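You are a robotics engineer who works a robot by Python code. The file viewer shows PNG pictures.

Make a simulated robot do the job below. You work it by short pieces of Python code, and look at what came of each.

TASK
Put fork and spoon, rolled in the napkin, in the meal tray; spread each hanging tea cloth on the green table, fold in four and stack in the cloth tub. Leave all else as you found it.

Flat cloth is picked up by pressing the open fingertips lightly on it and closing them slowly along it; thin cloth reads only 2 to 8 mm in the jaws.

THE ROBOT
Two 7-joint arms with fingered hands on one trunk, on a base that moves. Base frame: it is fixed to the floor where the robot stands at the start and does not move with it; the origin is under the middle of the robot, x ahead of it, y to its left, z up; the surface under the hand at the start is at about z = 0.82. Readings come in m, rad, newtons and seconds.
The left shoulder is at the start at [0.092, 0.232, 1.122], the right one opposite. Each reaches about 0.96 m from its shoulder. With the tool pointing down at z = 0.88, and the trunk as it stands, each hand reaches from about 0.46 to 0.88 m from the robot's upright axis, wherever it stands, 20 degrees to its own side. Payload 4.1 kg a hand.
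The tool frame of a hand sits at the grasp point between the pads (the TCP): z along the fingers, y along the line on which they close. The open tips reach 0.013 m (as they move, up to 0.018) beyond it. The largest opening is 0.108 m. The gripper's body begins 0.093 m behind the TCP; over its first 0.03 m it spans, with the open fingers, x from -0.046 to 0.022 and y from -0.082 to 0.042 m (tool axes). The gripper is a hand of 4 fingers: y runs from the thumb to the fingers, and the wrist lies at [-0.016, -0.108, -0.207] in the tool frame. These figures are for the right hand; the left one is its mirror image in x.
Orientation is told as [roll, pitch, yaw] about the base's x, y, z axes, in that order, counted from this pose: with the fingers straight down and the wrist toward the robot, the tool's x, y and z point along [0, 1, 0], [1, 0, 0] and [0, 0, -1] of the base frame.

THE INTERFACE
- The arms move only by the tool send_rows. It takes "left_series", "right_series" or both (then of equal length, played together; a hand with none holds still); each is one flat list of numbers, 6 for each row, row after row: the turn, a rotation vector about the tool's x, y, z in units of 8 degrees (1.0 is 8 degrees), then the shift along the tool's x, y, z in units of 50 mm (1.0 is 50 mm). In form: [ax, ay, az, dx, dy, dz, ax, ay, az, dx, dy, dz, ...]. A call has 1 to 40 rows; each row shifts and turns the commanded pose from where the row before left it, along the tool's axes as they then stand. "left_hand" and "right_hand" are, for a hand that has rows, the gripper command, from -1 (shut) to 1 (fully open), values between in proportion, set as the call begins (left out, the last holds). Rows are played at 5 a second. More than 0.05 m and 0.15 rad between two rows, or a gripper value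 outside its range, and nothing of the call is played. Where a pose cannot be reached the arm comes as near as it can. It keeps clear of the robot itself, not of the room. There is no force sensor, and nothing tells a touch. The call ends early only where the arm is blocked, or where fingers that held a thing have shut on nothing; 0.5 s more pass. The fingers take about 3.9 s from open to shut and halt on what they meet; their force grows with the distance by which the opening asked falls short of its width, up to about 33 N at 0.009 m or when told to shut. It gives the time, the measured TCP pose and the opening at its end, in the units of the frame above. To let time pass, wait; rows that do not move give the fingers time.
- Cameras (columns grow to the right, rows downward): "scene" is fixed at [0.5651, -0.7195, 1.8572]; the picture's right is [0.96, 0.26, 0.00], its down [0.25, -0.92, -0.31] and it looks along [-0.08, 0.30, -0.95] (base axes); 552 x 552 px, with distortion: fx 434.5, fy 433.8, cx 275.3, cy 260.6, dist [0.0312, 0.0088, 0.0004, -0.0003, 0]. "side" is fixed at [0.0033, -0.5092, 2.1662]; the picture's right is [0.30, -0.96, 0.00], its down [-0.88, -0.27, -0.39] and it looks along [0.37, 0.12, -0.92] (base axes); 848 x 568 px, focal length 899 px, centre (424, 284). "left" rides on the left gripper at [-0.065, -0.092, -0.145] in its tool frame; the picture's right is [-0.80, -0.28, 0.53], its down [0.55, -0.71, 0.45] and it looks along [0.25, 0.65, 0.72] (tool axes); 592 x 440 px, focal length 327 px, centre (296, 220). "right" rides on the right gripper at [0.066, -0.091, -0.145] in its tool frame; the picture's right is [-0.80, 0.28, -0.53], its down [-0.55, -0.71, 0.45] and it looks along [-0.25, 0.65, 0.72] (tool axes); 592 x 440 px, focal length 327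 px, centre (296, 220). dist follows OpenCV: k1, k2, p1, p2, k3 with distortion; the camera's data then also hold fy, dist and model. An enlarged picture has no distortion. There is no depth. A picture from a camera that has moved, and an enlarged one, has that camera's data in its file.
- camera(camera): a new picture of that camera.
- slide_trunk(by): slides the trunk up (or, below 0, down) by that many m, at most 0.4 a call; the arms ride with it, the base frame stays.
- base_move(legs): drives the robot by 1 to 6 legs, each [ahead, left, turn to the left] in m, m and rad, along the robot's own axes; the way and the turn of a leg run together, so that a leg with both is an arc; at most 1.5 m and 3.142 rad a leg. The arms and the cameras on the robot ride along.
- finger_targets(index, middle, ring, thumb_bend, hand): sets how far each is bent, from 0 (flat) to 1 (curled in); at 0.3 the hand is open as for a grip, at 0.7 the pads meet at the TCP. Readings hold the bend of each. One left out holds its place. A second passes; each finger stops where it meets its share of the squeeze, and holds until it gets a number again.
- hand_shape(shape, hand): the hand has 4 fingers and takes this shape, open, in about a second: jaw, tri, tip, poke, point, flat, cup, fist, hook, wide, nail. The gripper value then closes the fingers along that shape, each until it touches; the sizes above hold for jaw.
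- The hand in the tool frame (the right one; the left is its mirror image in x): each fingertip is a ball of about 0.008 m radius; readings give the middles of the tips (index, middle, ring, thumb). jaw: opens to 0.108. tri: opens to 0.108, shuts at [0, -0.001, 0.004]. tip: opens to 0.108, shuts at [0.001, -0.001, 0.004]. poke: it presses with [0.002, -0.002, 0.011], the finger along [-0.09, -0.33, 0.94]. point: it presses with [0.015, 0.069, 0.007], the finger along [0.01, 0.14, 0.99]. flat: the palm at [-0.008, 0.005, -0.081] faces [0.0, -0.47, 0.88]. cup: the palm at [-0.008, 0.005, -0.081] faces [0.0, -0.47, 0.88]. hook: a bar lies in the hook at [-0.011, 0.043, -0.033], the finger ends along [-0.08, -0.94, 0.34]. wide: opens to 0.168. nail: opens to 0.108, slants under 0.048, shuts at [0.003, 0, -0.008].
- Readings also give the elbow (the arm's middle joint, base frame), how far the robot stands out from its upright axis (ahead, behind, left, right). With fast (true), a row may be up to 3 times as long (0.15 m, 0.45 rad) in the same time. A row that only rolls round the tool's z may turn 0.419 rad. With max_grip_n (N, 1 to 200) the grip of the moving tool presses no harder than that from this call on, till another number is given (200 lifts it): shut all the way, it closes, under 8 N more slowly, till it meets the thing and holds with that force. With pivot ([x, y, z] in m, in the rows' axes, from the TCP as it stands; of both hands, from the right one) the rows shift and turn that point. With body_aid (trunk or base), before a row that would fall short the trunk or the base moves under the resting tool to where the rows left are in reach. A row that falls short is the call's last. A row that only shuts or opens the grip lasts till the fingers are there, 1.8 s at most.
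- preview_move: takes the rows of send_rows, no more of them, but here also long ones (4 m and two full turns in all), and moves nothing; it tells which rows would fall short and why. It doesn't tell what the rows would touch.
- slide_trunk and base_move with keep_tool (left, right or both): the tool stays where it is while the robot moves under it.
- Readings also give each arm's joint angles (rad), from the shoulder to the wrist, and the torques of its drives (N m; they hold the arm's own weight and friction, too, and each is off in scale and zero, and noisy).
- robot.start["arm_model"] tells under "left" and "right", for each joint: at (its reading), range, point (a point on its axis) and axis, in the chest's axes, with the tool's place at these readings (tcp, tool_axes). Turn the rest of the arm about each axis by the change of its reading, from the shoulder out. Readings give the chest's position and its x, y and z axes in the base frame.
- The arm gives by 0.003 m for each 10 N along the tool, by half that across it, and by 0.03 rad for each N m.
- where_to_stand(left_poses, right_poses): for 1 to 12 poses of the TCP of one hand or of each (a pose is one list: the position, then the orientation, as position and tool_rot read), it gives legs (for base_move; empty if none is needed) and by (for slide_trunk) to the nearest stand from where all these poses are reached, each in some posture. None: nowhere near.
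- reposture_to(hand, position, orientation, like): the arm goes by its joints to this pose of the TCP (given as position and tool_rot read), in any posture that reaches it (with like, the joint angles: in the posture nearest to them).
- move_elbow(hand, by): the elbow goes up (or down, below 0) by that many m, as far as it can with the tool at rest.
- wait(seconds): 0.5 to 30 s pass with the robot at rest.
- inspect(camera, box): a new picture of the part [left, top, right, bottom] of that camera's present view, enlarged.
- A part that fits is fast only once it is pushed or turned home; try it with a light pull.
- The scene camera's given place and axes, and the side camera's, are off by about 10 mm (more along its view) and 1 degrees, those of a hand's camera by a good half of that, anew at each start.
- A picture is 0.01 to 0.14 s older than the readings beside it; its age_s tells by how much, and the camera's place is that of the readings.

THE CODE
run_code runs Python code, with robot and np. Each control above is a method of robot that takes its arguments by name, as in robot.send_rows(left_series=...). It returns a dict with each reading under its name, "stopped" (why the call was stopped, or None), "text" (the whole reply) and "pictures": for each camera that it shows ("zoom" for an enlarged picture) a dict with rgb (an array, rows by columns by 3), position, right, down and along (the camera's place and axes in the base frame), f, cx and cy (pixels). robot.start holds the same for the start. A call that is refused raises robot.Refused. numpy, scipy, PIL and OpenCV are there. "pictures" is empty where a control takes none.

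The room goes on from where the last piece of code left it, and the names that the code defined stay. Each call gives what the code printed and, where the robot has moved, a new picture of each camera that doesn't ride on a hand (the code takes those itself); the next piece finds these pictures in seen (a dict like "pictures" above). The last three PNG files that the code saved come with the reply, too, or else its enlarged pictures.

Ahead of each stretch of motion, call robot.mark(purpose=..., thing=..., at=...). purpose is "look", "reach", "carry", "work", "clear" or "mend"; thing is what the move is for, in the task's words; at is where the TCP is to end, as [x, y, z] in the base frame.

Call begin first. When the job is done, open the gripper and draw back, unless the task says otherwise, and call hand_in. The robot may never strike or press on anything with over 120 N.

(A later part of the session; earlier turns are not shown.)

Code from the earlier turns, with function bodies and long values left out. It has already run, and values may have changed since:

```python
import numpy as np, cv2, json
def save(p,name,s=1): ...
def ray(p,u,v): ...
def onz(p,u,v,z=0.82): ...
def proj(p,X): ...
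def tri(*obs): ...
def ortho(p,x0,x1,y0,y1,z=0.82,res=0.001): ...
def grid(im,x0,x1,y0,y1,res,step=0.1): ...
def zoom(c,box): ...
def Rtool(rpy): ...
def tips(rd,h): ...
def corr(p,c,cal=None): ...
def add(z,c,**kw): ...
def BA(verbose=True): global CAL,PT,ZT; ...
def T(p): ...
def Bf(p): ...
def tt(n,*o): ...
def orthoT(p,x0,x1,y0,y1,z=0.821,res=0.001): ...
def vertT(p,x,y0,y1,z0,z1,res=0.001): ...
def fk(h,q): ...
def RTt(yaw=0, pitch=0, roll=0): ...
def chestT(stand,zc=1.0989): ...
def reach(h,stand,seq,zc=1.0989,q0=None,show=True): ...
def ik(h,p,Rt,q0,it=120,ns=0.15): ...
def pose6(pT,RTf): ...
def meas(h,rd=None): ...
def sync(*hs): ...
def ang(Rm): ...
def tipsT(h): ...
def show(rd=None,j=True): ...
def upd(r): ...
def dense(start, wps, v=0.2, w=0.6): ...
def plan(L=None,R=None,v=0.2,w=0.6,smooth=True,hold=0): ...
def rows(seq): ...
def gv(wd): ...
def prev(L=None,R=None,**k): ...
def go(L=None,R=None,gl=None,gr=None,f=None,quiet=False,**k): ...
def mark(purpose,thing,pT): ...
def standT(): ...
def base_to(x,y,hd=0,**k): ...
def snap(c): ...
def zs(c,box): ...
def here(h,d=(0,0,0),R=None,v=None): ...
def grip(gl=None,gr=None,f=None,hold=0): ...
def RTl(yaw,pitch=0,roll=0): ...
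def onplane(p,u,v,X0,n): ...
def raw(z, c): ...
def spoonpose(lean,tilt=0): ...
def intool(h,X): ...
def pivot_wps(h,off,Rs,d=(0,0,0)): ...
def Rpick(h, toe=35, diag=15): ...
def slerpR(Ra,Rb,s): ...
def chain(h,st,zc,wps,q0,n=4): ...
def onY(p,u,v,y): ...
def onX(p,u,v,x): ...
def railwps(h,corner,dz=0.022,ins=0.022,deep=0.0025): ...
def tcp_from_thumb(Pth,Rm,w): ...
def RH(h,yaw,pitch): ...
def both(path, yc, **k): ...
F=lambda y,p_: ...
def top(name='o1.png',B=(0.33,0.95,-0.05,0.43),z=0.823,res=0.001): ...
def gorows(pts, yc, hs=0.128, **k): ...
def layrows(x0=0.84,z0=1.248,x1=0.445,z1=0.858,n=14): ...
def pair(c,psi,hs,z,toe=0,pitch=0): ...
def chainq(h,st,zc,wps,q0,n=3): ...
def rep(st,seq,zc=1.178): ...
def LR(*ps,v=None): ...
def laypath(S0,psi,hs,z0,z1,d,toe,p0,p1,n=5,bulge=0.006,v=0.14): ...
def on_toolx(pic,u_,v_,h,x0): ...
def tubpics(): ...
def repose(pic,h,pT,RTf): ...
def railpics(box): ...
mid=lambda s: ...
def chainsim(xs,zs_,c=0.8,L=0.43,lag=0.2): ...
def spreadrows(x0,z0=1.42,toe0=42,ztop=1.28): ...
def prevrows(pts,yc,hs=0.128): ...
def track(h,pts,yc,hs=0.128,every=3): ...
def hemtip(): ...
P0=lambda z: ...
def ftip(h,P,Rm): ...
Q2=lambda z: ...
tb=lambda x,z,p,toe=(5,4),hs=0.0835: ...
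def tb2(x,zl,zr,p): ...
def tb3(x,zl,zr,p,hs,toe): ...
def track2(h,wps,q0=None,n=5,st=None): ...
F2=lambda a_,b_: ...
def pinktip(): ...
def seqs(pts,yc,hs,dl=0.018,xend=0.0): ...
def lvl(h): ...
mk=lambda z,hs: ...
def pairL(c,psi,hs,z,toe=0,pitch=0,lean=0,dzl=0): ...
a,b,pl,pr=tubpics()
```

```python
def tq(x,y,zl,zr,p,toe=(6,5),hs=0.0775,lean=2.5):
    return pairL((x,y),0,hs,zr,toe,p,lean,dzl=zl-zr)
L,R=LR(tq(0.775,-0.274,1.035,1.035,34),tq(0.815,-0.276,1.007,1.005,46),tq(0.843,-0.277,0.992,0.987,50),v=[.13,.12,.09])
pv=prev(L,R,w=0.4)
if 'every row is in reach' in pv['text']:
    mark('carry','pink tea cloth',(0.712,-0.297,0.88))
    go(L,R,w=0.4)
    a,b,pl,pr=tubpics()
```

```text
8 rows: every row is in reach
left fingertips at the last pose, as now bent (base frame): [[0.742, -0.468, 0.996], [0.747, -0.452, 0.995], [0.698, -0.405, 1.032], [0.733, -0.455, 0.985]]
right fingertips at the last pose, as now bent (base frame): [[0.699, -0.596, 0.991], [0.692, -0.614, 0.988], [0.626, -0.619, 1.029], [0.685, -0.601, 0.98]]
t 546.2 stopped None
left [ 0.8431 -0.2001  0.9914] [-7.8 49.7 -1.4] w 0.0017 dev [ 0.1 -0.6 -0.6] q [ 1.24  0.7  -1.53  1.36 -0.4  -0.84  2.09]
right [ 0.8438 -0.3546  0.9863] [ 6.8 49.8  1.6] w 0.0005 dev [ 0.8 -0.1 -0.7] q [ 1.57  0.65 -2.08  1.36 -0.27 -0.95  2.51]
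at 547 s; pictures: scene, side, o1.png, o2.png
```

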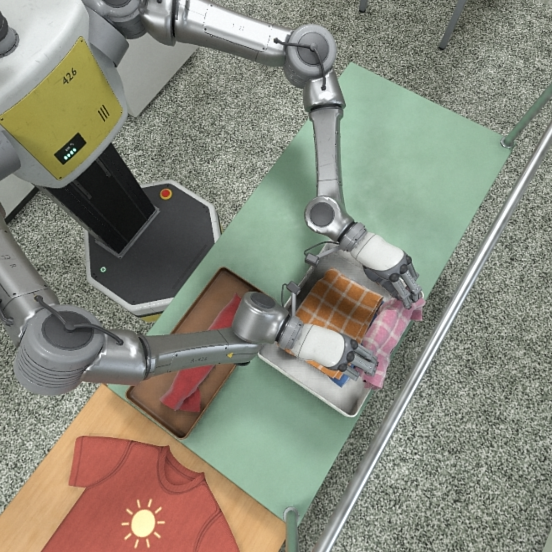

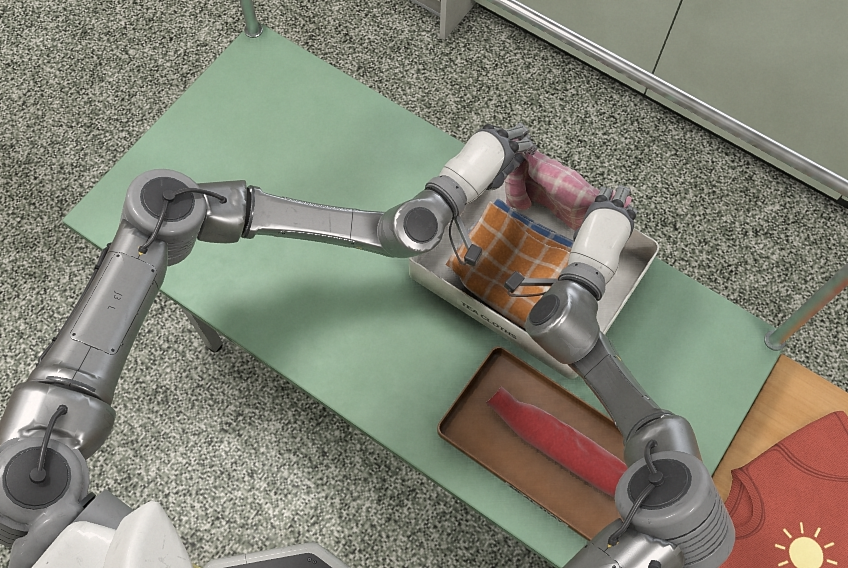

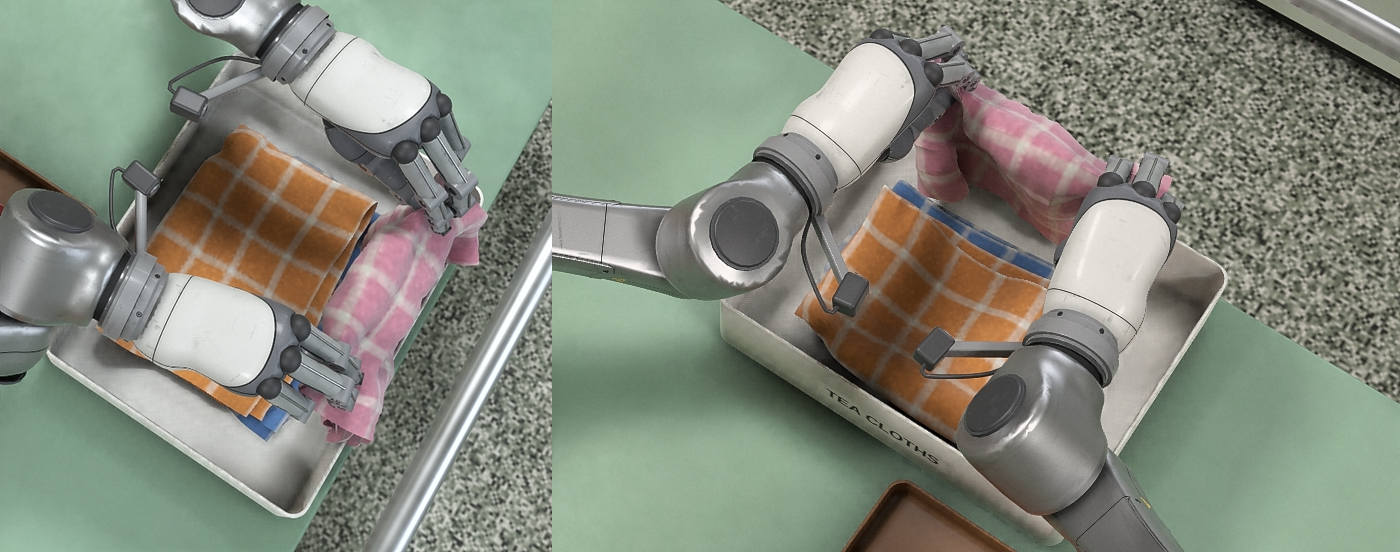

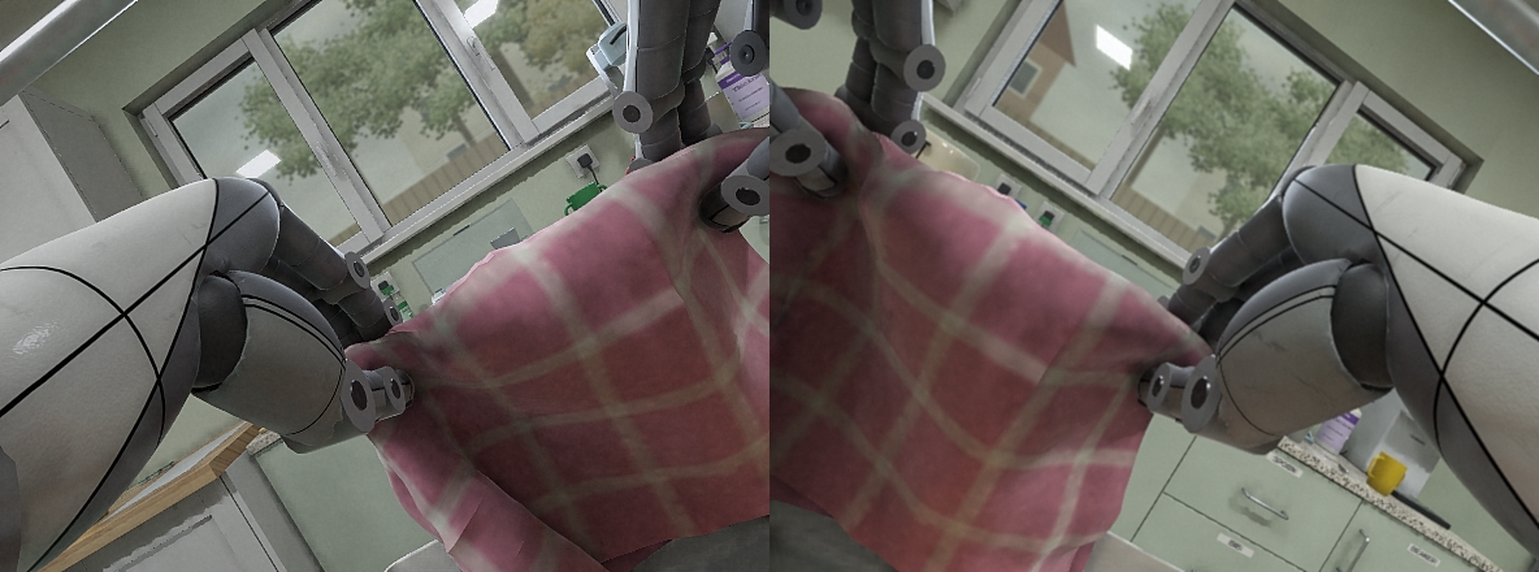

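```python
L,R=LR(tq(0.849,-0.270,0.953,0.958,48),tq(0.81,-0.288,0.950,0.953,43),tq(0.772,-0.298,0.935,0.933,36),v=[.08,.09,.09])
pv=prev(L,R,w=0.4)
if 'every row is in reach' in pv['text']:
    go(L,R,w=0.4)
    a,b,pl,pr=tubpics()
```

```text
8 rows: every row is in reach
left fingertips at the last pose, as now bent (base frame): [[0.668, -0.466, 0.937], [0.674, -0.448, 0.936], [0.635, -0.407, 0.988], [0.658, -0.452, 0.929]]
right fingertips at the last pose, as now bent (base frame): [[0.626, -0.594, 0.935], [0.618, -0.611, 0.932], [0.564, -0.619, 0.987], [0.61, -0.598, 0.927]]
t 548.7 stopped None
left [ 0.7714 -0.2211  0.9353] [-7.4 36.  -2.1] w 0.0017 dev [-0.6 -0.6  0.3] q [ 1.25  0.73 -1.6   1.61 -0.11 -0.97  1.93]
right [ 0.7717 -0.3759  0.9332] [ 6.4 36.2  2.3] w 0.0005 dev [-0.3 -0.4  0.2] q [ 1.54  0.76 -2.06  1.63 -0.12 -0.94  2.36]
at 549 s; pictures: scene, side, o1.png, o2.png
```

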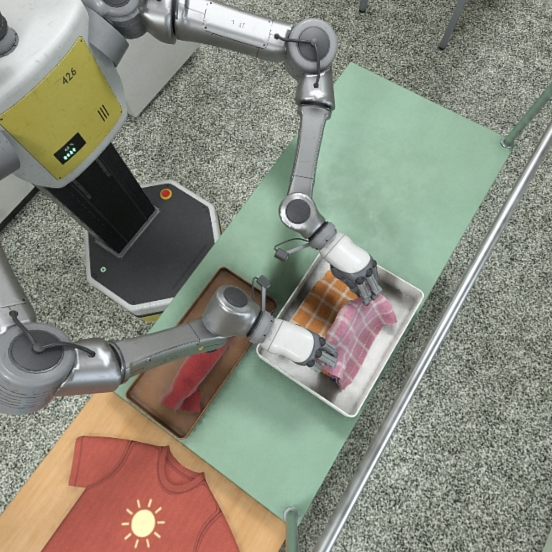

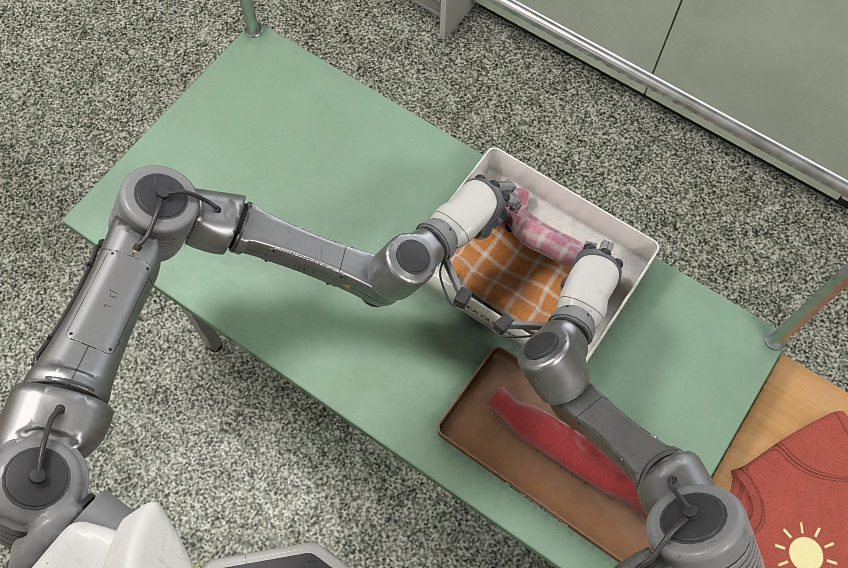

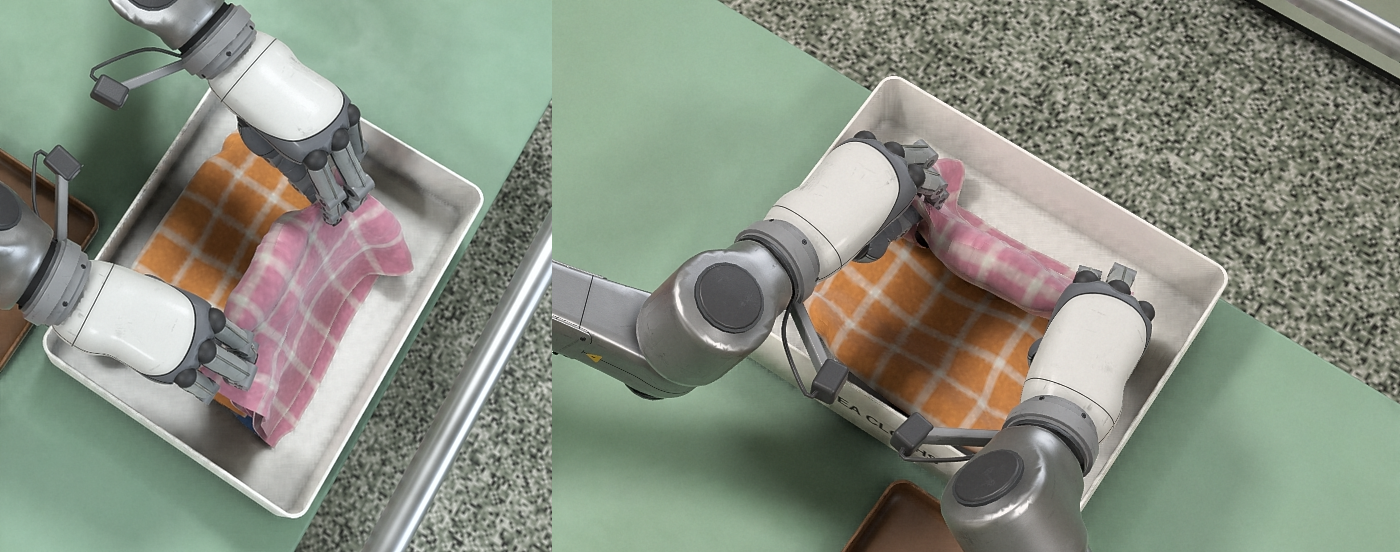

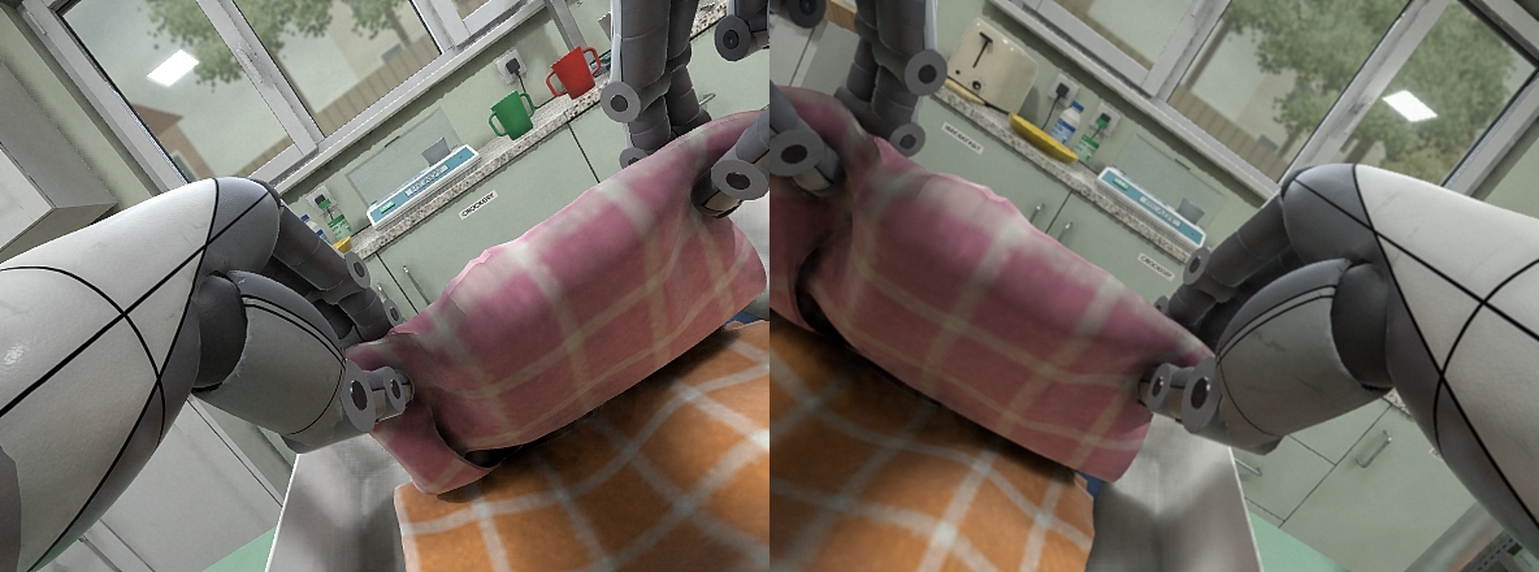

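```python
L,R=LR(tq(0.738,-0.300,0.912,0.907,26),tq(0.714,-0.300,0.893,0.885,15),tq(0.712,-0.300,0.886,0.877,12),v=[.09,.08,.04])
pv=prev(L,R,w=0.4)
if 'every row is in reach' in pv['text']:
    go(L,R,w=0.4)
    a,b,pl,pr=tubpics()
```

```text
6 rows: every row is in reach
left fingertips at the last pose, as now bent (base frame): [[0.611, -0.448, 0.883], [0.616, -0.431, 0.883], [0.6, -0.401, 0.952], [0.599, -0.434, 0.883]]
right fingertips at the last pose, as now bent (base frame): [[0.568, -0.577, 0.874], [0.56, -0.594, 0.874], [0.531, -0.608, 0.944], [0.55, -0.581, 0.874]]
t 550.5 stopped None
left [ 0.7122 -0.2229  0.8866] [-6.7 12.2 -2.5] w 0.0 dev [ 0.2 -0.4  0.6] q [ 1.36  0.76 -1.66  1.75  0.44 -0.98  1.73]
right [ 0.7128 -0.3772  0.8774] [ 5.5 12.   2.5] w 0.0005 dev [0.8 0.3 0.4] q [ 1.67  0.75 -2.18  1.74  0.34 -0.74  2.18]
at 550 s; pictures: scene, side, o1.png, o2.png
```

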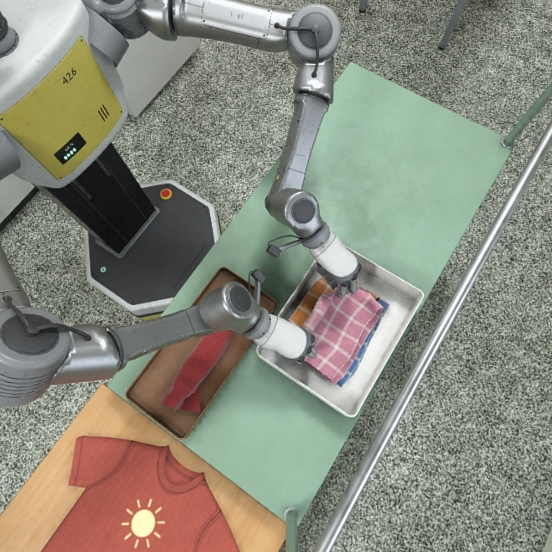

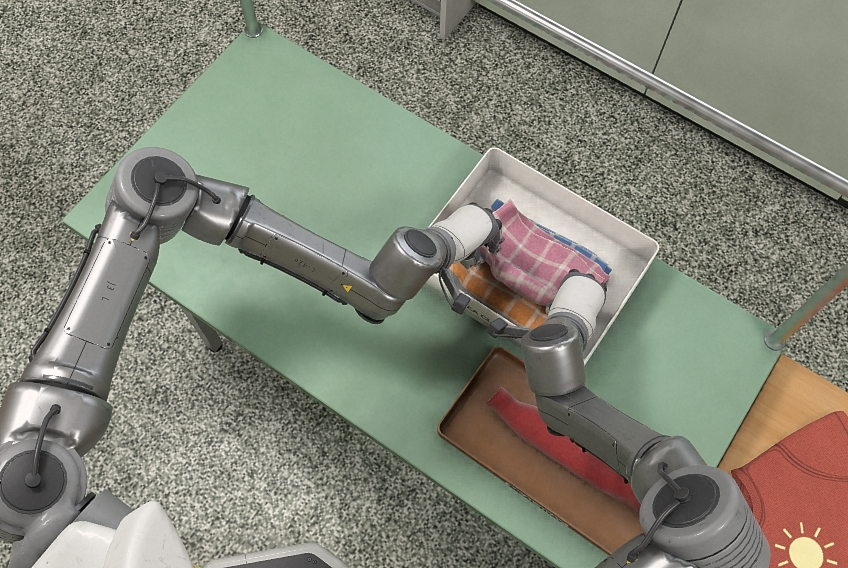

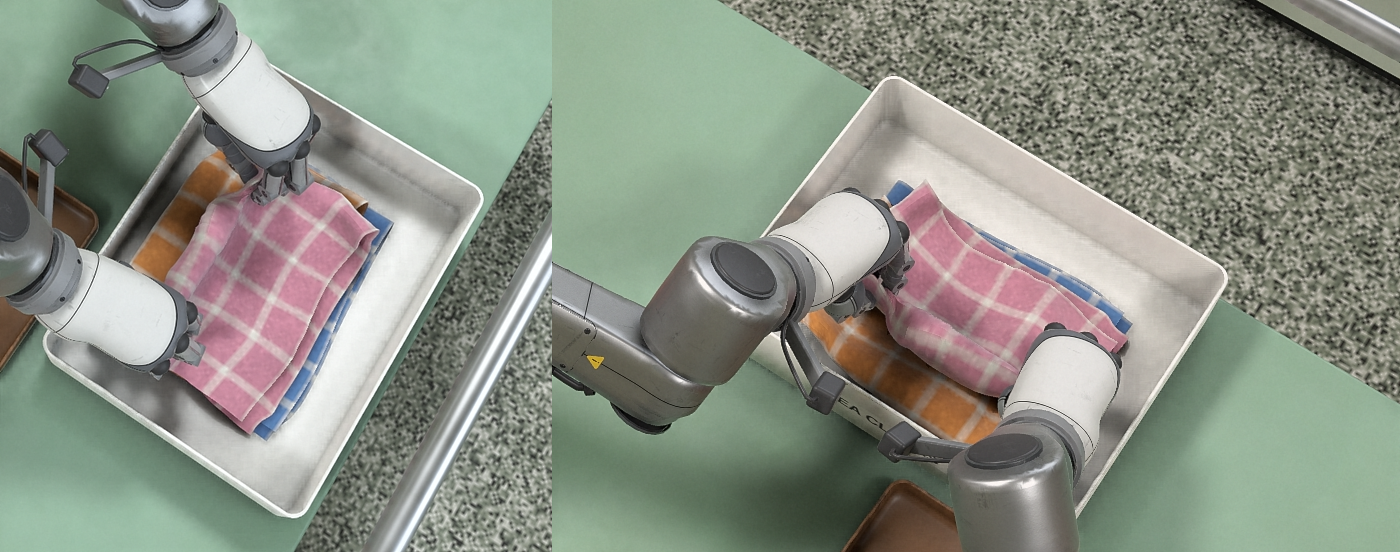

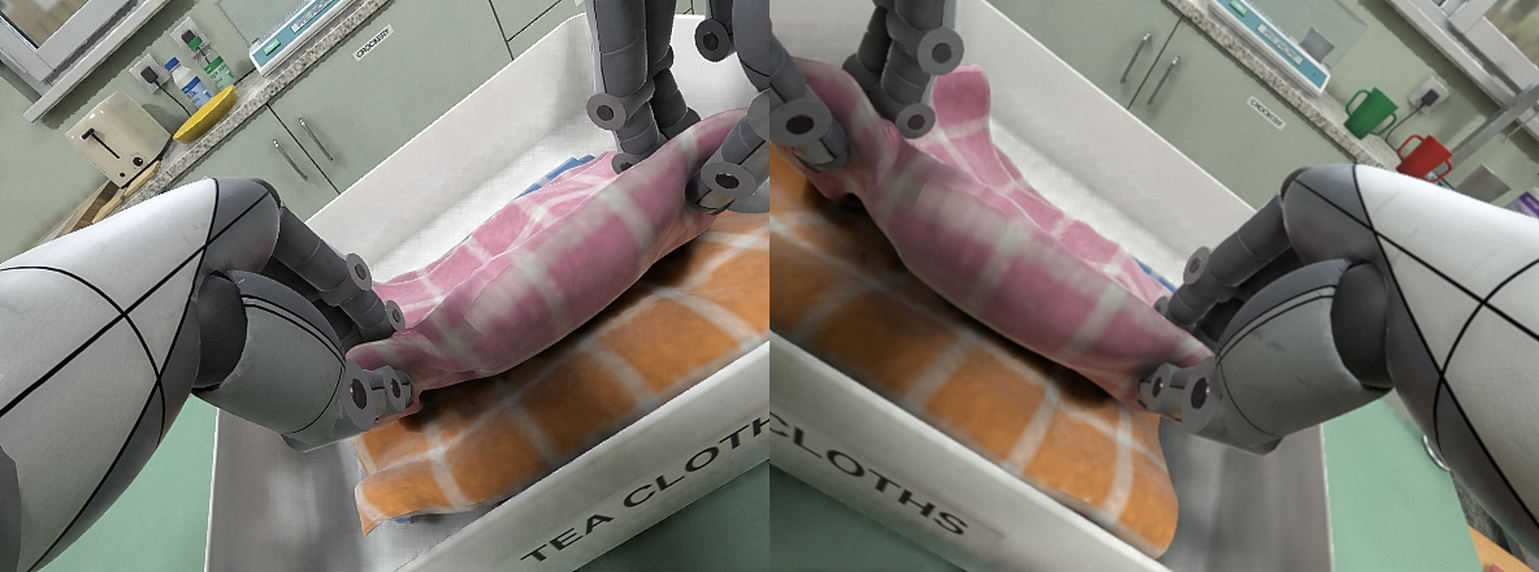

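```python
mark('clear','pink tea cloth',(0.695,-0.297,0.97))
L,R=LR(tq(0.709,-0.300,0.890,0.881,9));go(L,R,gl=0.06,gr=0.06,hold=2,quiet=True)
L,R=LR(tq(0.703,-0.299,0.900,0.891,3,hs=0.083),tq(0.696,-0.298,0.932,0.926,1,hs=0.088),tq(0.693,-0.296,0.972,0.970,8,toe=(16,16),hs=0.094),v=[.05,.08,.1])
pv=prev(L,R,w=0.45)
if 'every row is in reach' in pv['text']:
    go(L,R,w=0.45)
a,b,pl,pr=tubpics()
```

```text
7 rows: every row is in reach
left fingertips at the last pose, as now bent (base frame): [[0.619, -0.439, 0.973], [0.631, -0.424, 0.973], [0.597, -0.377, 1.029], [0.565, -0.386, 0.964]]
right fingertips at the last pose, as now bent (base frame): [[0.573, -0.581, 0.972], [0.571, -0.6, 0.97], [0.517, -0.618, 1.027], [0.497, -0.591, 0.961]]
t 553.4 stopped None
left [ 0.6927 -0.2027  0.9722] [-16.4   8.1  -2.3] w 0.06 dev [-0.3 -0.7  0.2] q [ 1.52  0.92 -1.65  1.89  0.73 -0.86  1.46]
right [ 0.6927 -0.3901  0.9706] [16.6  7.9  2.4] w 0.0574 dev [-0.3 -0.1  0.6] q [ 1.82  0.92 -2.13  1.88  0.61 -0.55  1.78]
at 553 s; pictures: scene, side, o1.png, o2.png
```

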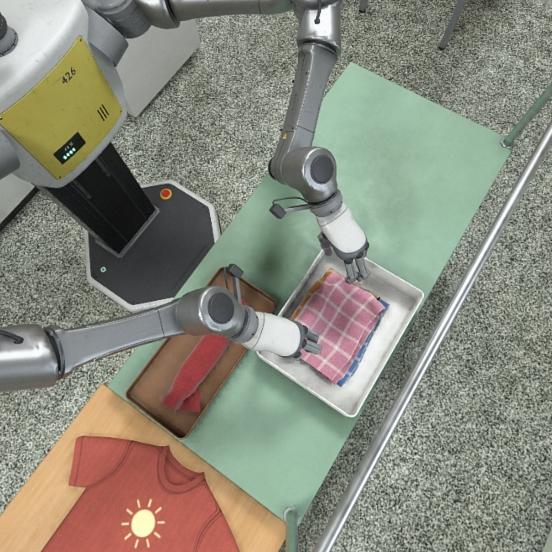

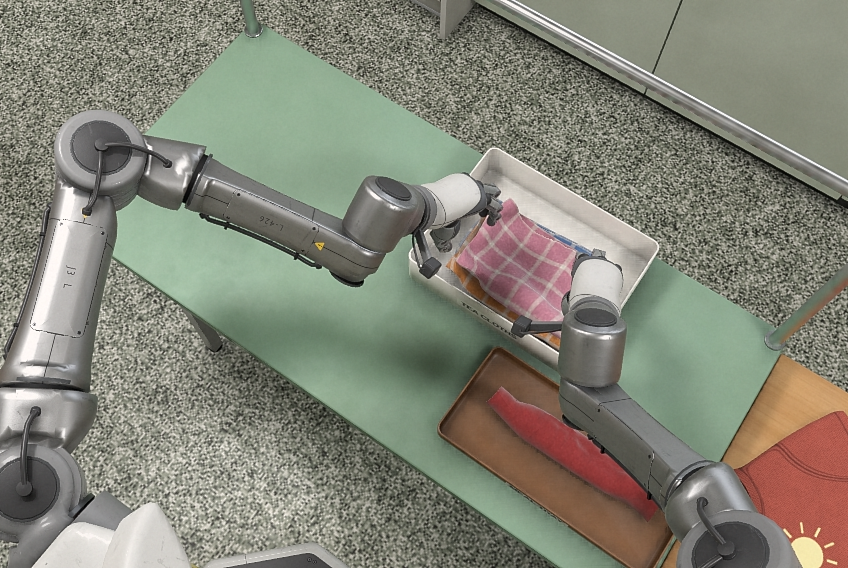

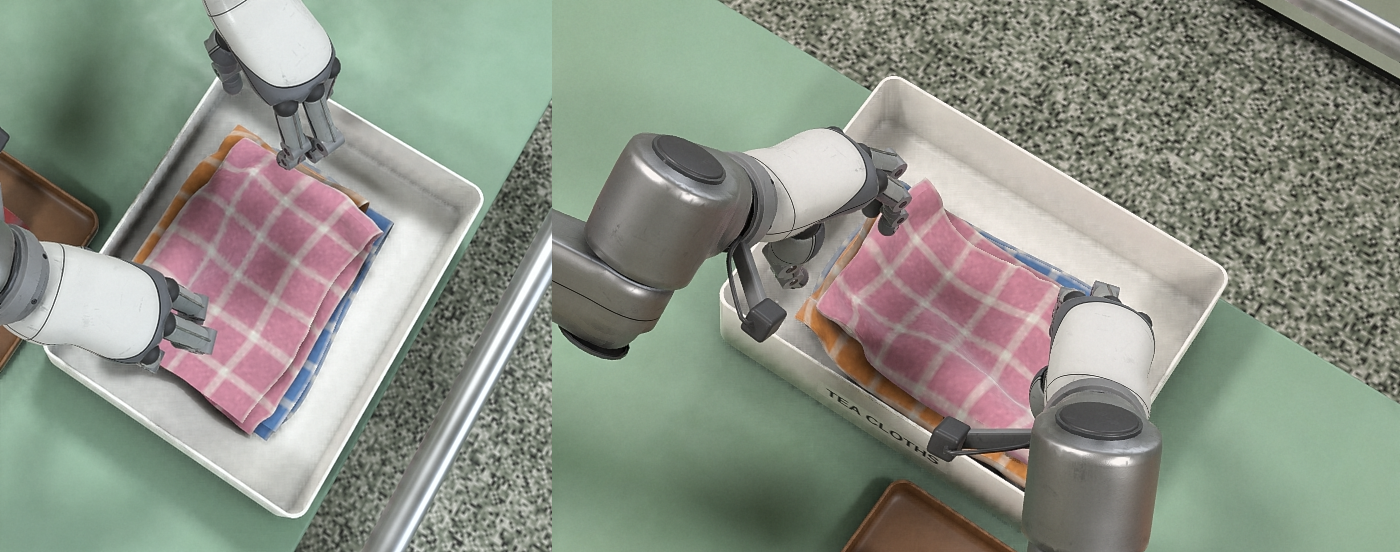

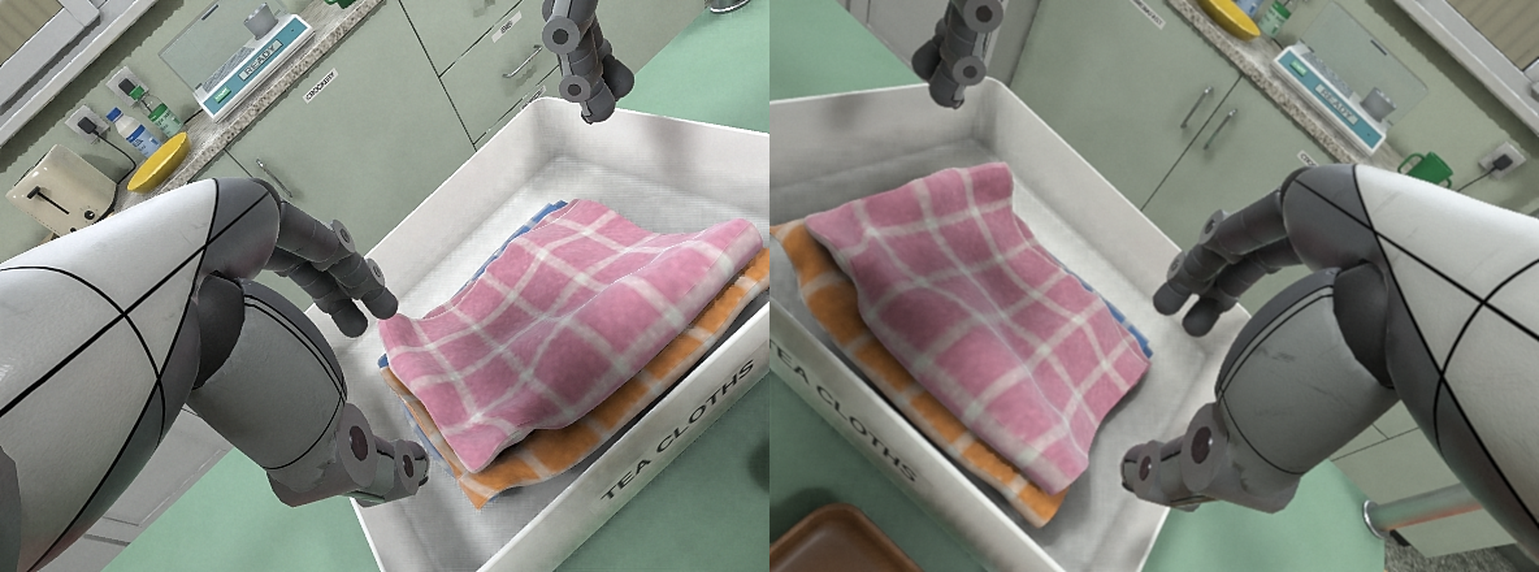

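```python
tt('pink far L',(a,381,232),(b,927-552,179))
tt('pink near L',(a,243,137),(pl,473/1.3,472/1.3))
tt('pink near L2',(a,243,137),(pr,(806-770)/1.3,217/1.3))
tt('pink far R',(a,252,433),(pr,(1147-770)/1.3,368/1.3))
tt('pink near R',(pl,757/1.3,225/1.3),(pr,(1078-770)/1.3,478/1.3))
l2=zs('left',(270,130,592,420));r2=zs('right',(0,100,322,420));save(np.hstack([l2['rgb'],r2['rgb']]),'o2.png',1.3)
```

```text
pink far L [ 0.8251 -0.2038  0.8795] [0.0005, 0.0005]
pink near L [ 0.6813 -0.1944  0.8751] [0.0004, 0.0004]
pink near L2 [ 0.6822 -0.1955  0.8768] [0.0011, 0.0011]
pink far R [ 0.8228 -0.4034  0.8211] [0.002, 0.002]
pink near R [ 0.678  -0.4018  0.8772] [0.0023, 0.0023]
at 553 s; pictures: o2.png
```

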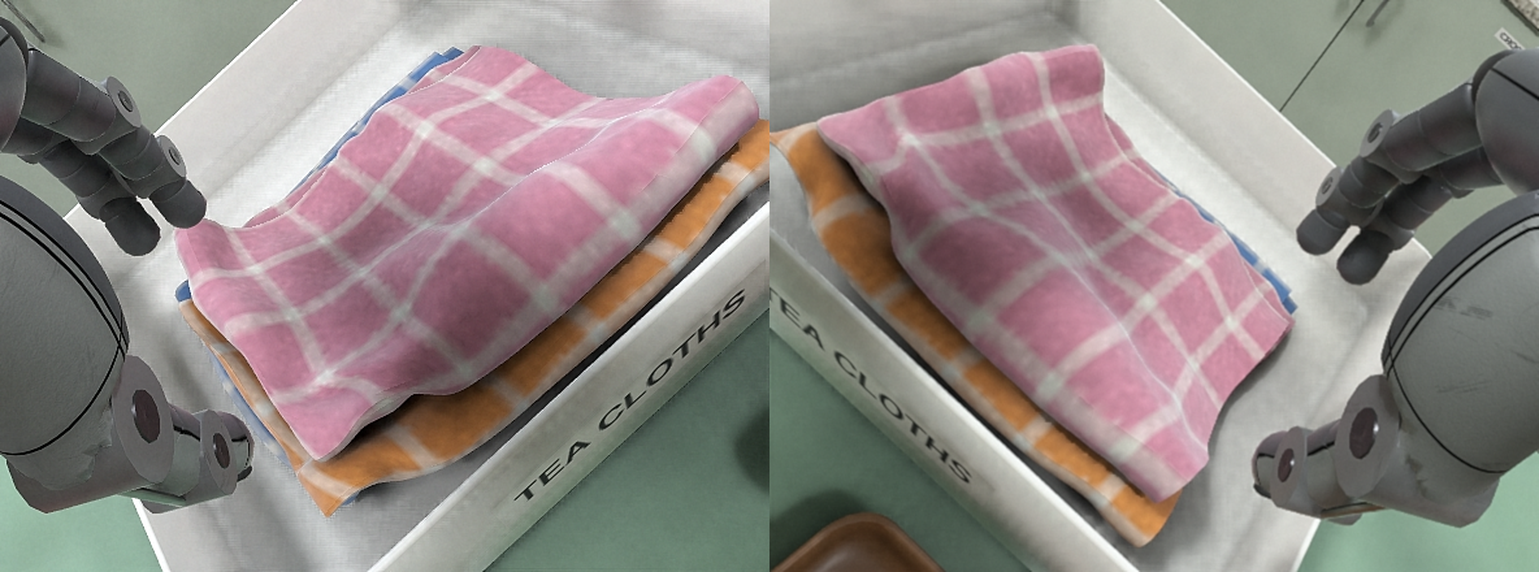

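```python
L=[(np.array([0.64,-0.16,1.04]),RTt(-12,12),0.16),(np.array([0.50,-0.04,1.08]),RTt(-3,15),0.18)]
R=[(np.array([0.64,-0.425,1.04]),RTt(12,12),0.16),(np.array([0.50,-0.52,1.08]),RTt(3,15),0.18)]
pv=prev(L,R,w=0.45)
if 'every row is in reach' in pv['text']:
    mark('clear','cloth tub',(0.50,-0.28,1.08))
    go(L,R,gl=0.108,gr=0.108,w=0.45,hold=1)
    a=zs('scene',(100,210,450,460));b=zs('side',(390,120,760,568));save(np.hstack([a['rgb'],b['rgb'][:552]]),'o1.png')
    pl,pr=snap('left'),snap('right');save(np.hstack([pl['rgb'],pr['rgb']]),'o2.png',1.3)
    s0=robot.start['pictures'];save(np.hstack([s0['scene']['rgb'],s0['side']['rgb'][:552]]),'o3.png')
```

```text
9 rows: left hand would fall short: row 9 (row 9: joint 4, 6 at its end (1 is at the shoulder); short by 0.034 m and 0.035 rad; another posture of the arm reaches the last pose; with body_aid the robot looks for a place from which the rows are in reach)
right hand would fall short: row 9 (row 9: joint 3, 4 at its end (1 is at the shoulder); short by 0.03 m and 0.035 rad; another posture of the arm reaches the last pose; with body_aid the robot looks for a place from which the rows are in reach)
left fingertips at the last pose, as now bent (base frame): [[0.493, -0.218, 1.085], [0.5, -0.201, 1.086], [0.45, -0.163, 1.136], [0.43, -0.179, 1.067]]
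right fingertips at the last pose, as now bent (base fr
at 553 s; pictures: scene, side
```

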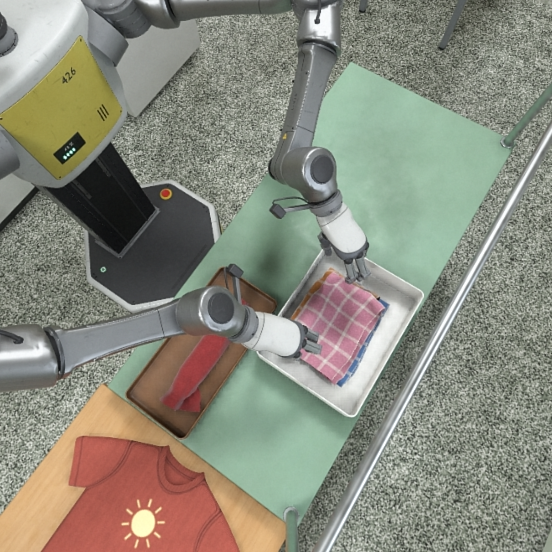

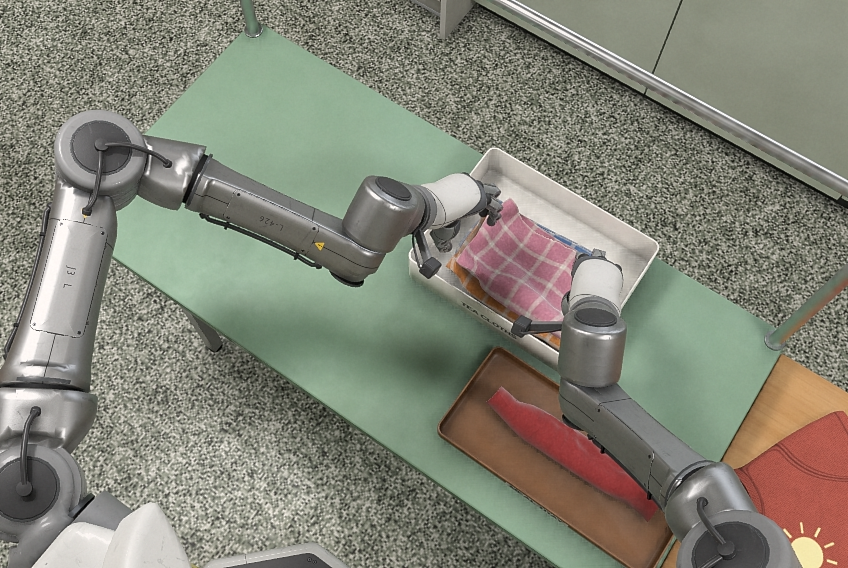

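```python
L=[(np.array([0.655,-0.16,1.04]),RTt(-12,11),0.16),(np.array([0.575,-0.05,1.09]),RTt(-3,12),0.18)]
R=[(np.array([0.655,-0.425,1.04]),RTt(12,11),0.16),(np.array([0.575,-0.52,1.09]),RTt(3,12),0.18)]
pv=prev(L,R,w=0.45)
if 'every row is in reach' in pv['text']:
    mark('clear','cloth tub',(0.575,-0.285,1.09))
    go(L,R,gl=0.108,gr=0.108,w=0.45,hold=1)
    a=zs('scene',(100,210,450,460));b=zs('side',(390,120,760,568));save(np.hstack([a['rgb'],b['rgb'][:552]]),'o1.png')
    pl,pr=snap('left'),snap('right');save(np.hstack([pl['rgb'],pr['rgb']]),'o2.png',1.3)
    s0=robot.start['pictures'];save(np.hstack([s0['scene']['rgb'],s0['side']['rgb'][:552]]),'o3.png')
```

```text
7 rows: every row is in reach
left fingertips at the last pose, as now bent (base frame): [[0.561, -0.251, 1.093], [0.569, -0.234, 1.094], [0.521, -0.197, 1.147], [0.497, -0.212, 1.079]]
right fingertips at the last pose, as now bent (base frame): [[0.42, -0.677, 1.094], [0.415, -0.695, 1.092], [0.355, -0.696, 1.147], [0.345, -0.669, 1.079]]
t 555.7 stopped None
left [ 0.5748 -0.0502  1.0904] [-3.2 11.9  0.1] w 0.1042 dev [-0.2 -0.2  0.4] q [ 1.65  1.44 -1.62  2.4   0.79 -1.1   1.56]
right [ 0.5746 -0.521   1.0904] [ 2.8 12.1  0. ] w 0.1051 dev [-0.4 -1.   0.4] q [ 2.09  1.42 -2.18  2.38  0.7  -0.89  1.73]
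at 556 s; pictures: scene, side, o1.png, o2.png, o3.png
```

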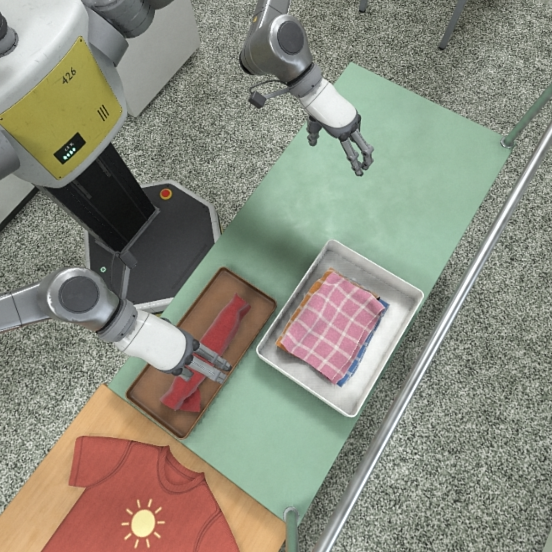

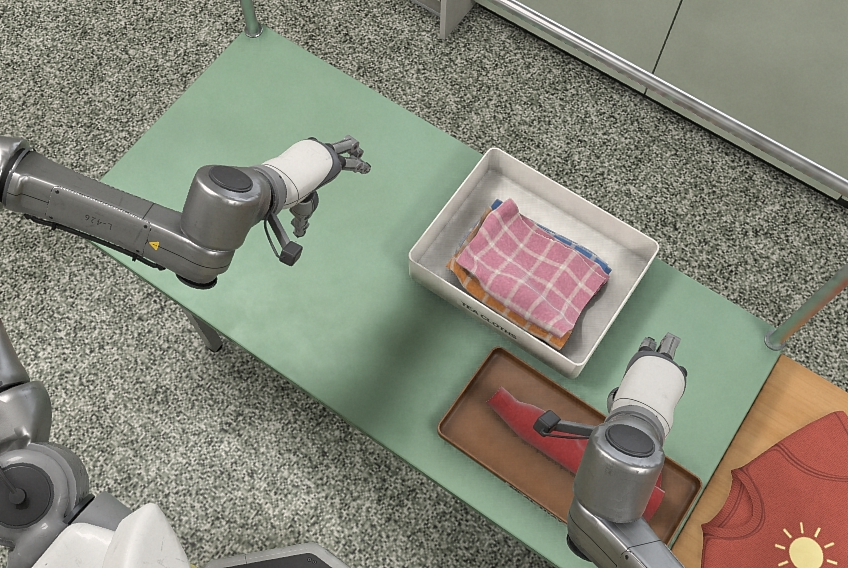

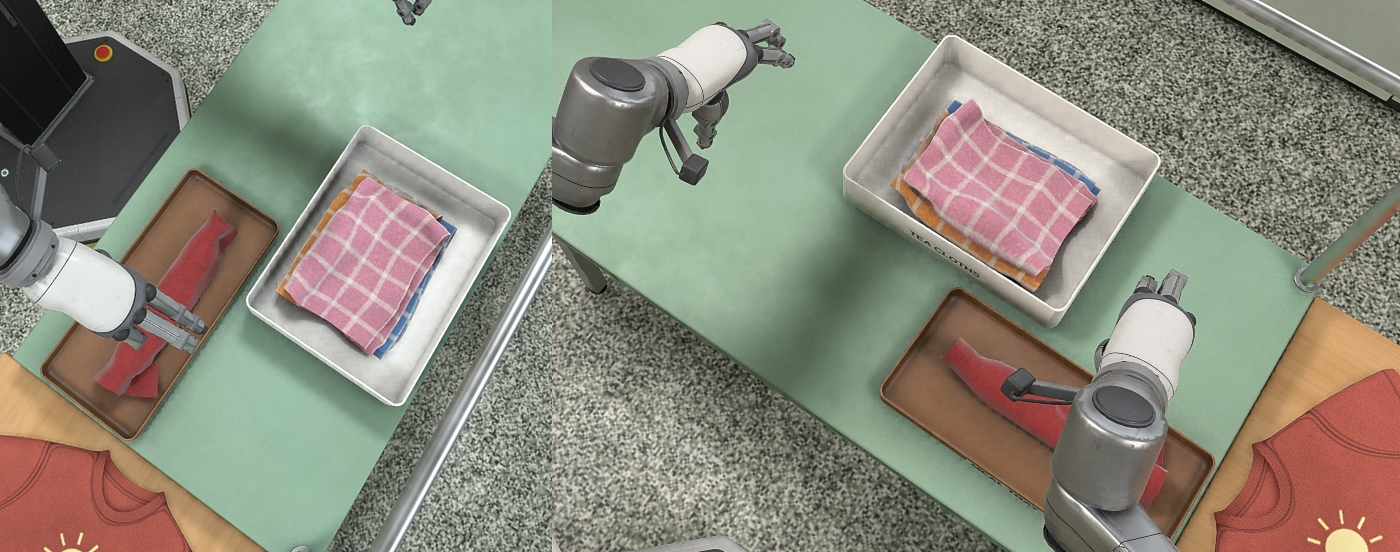

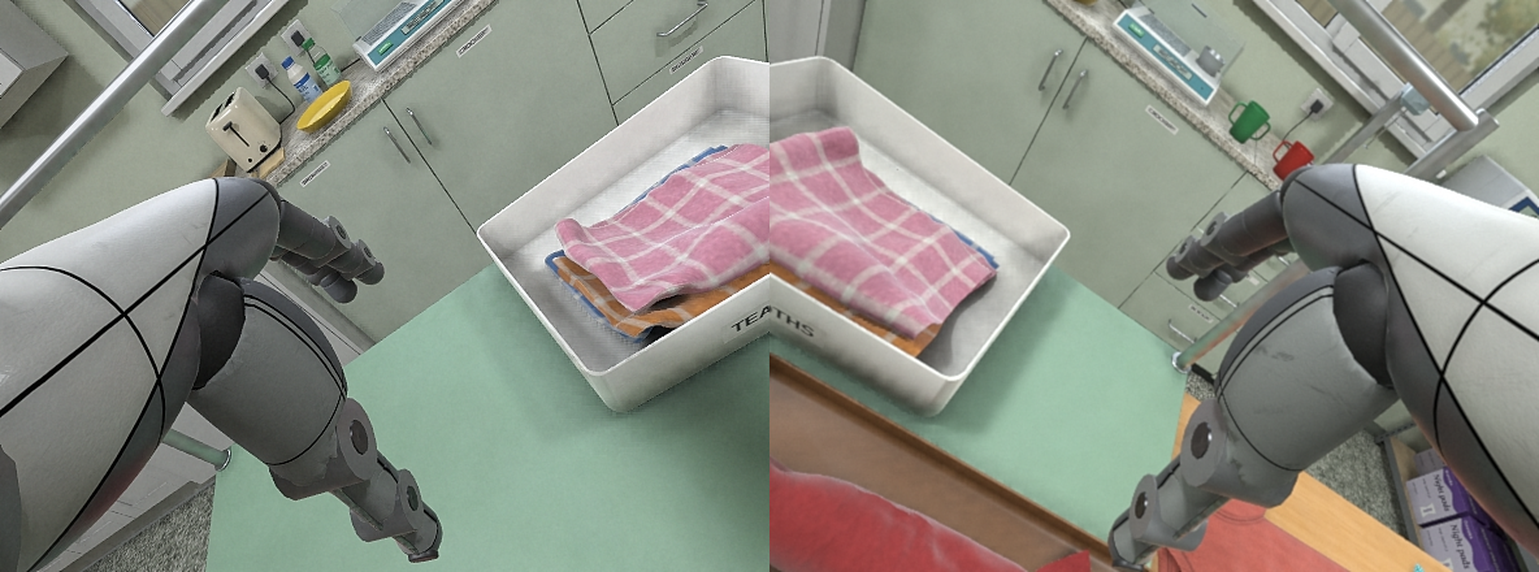

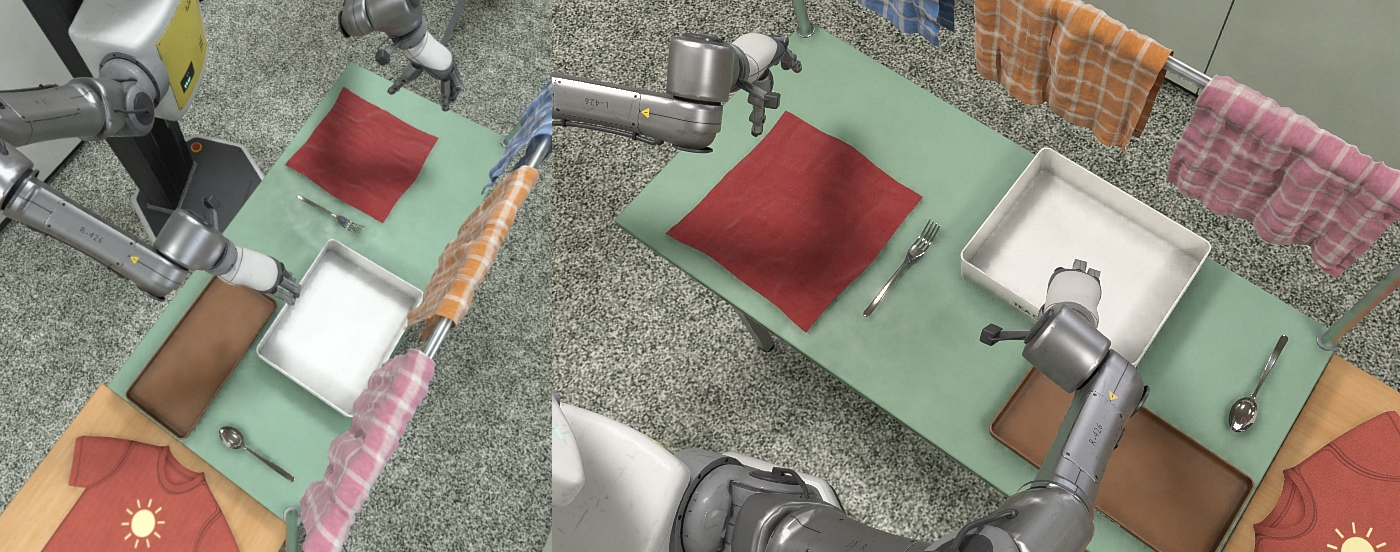

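Request:
hand_in()

```text
Handed in.
```

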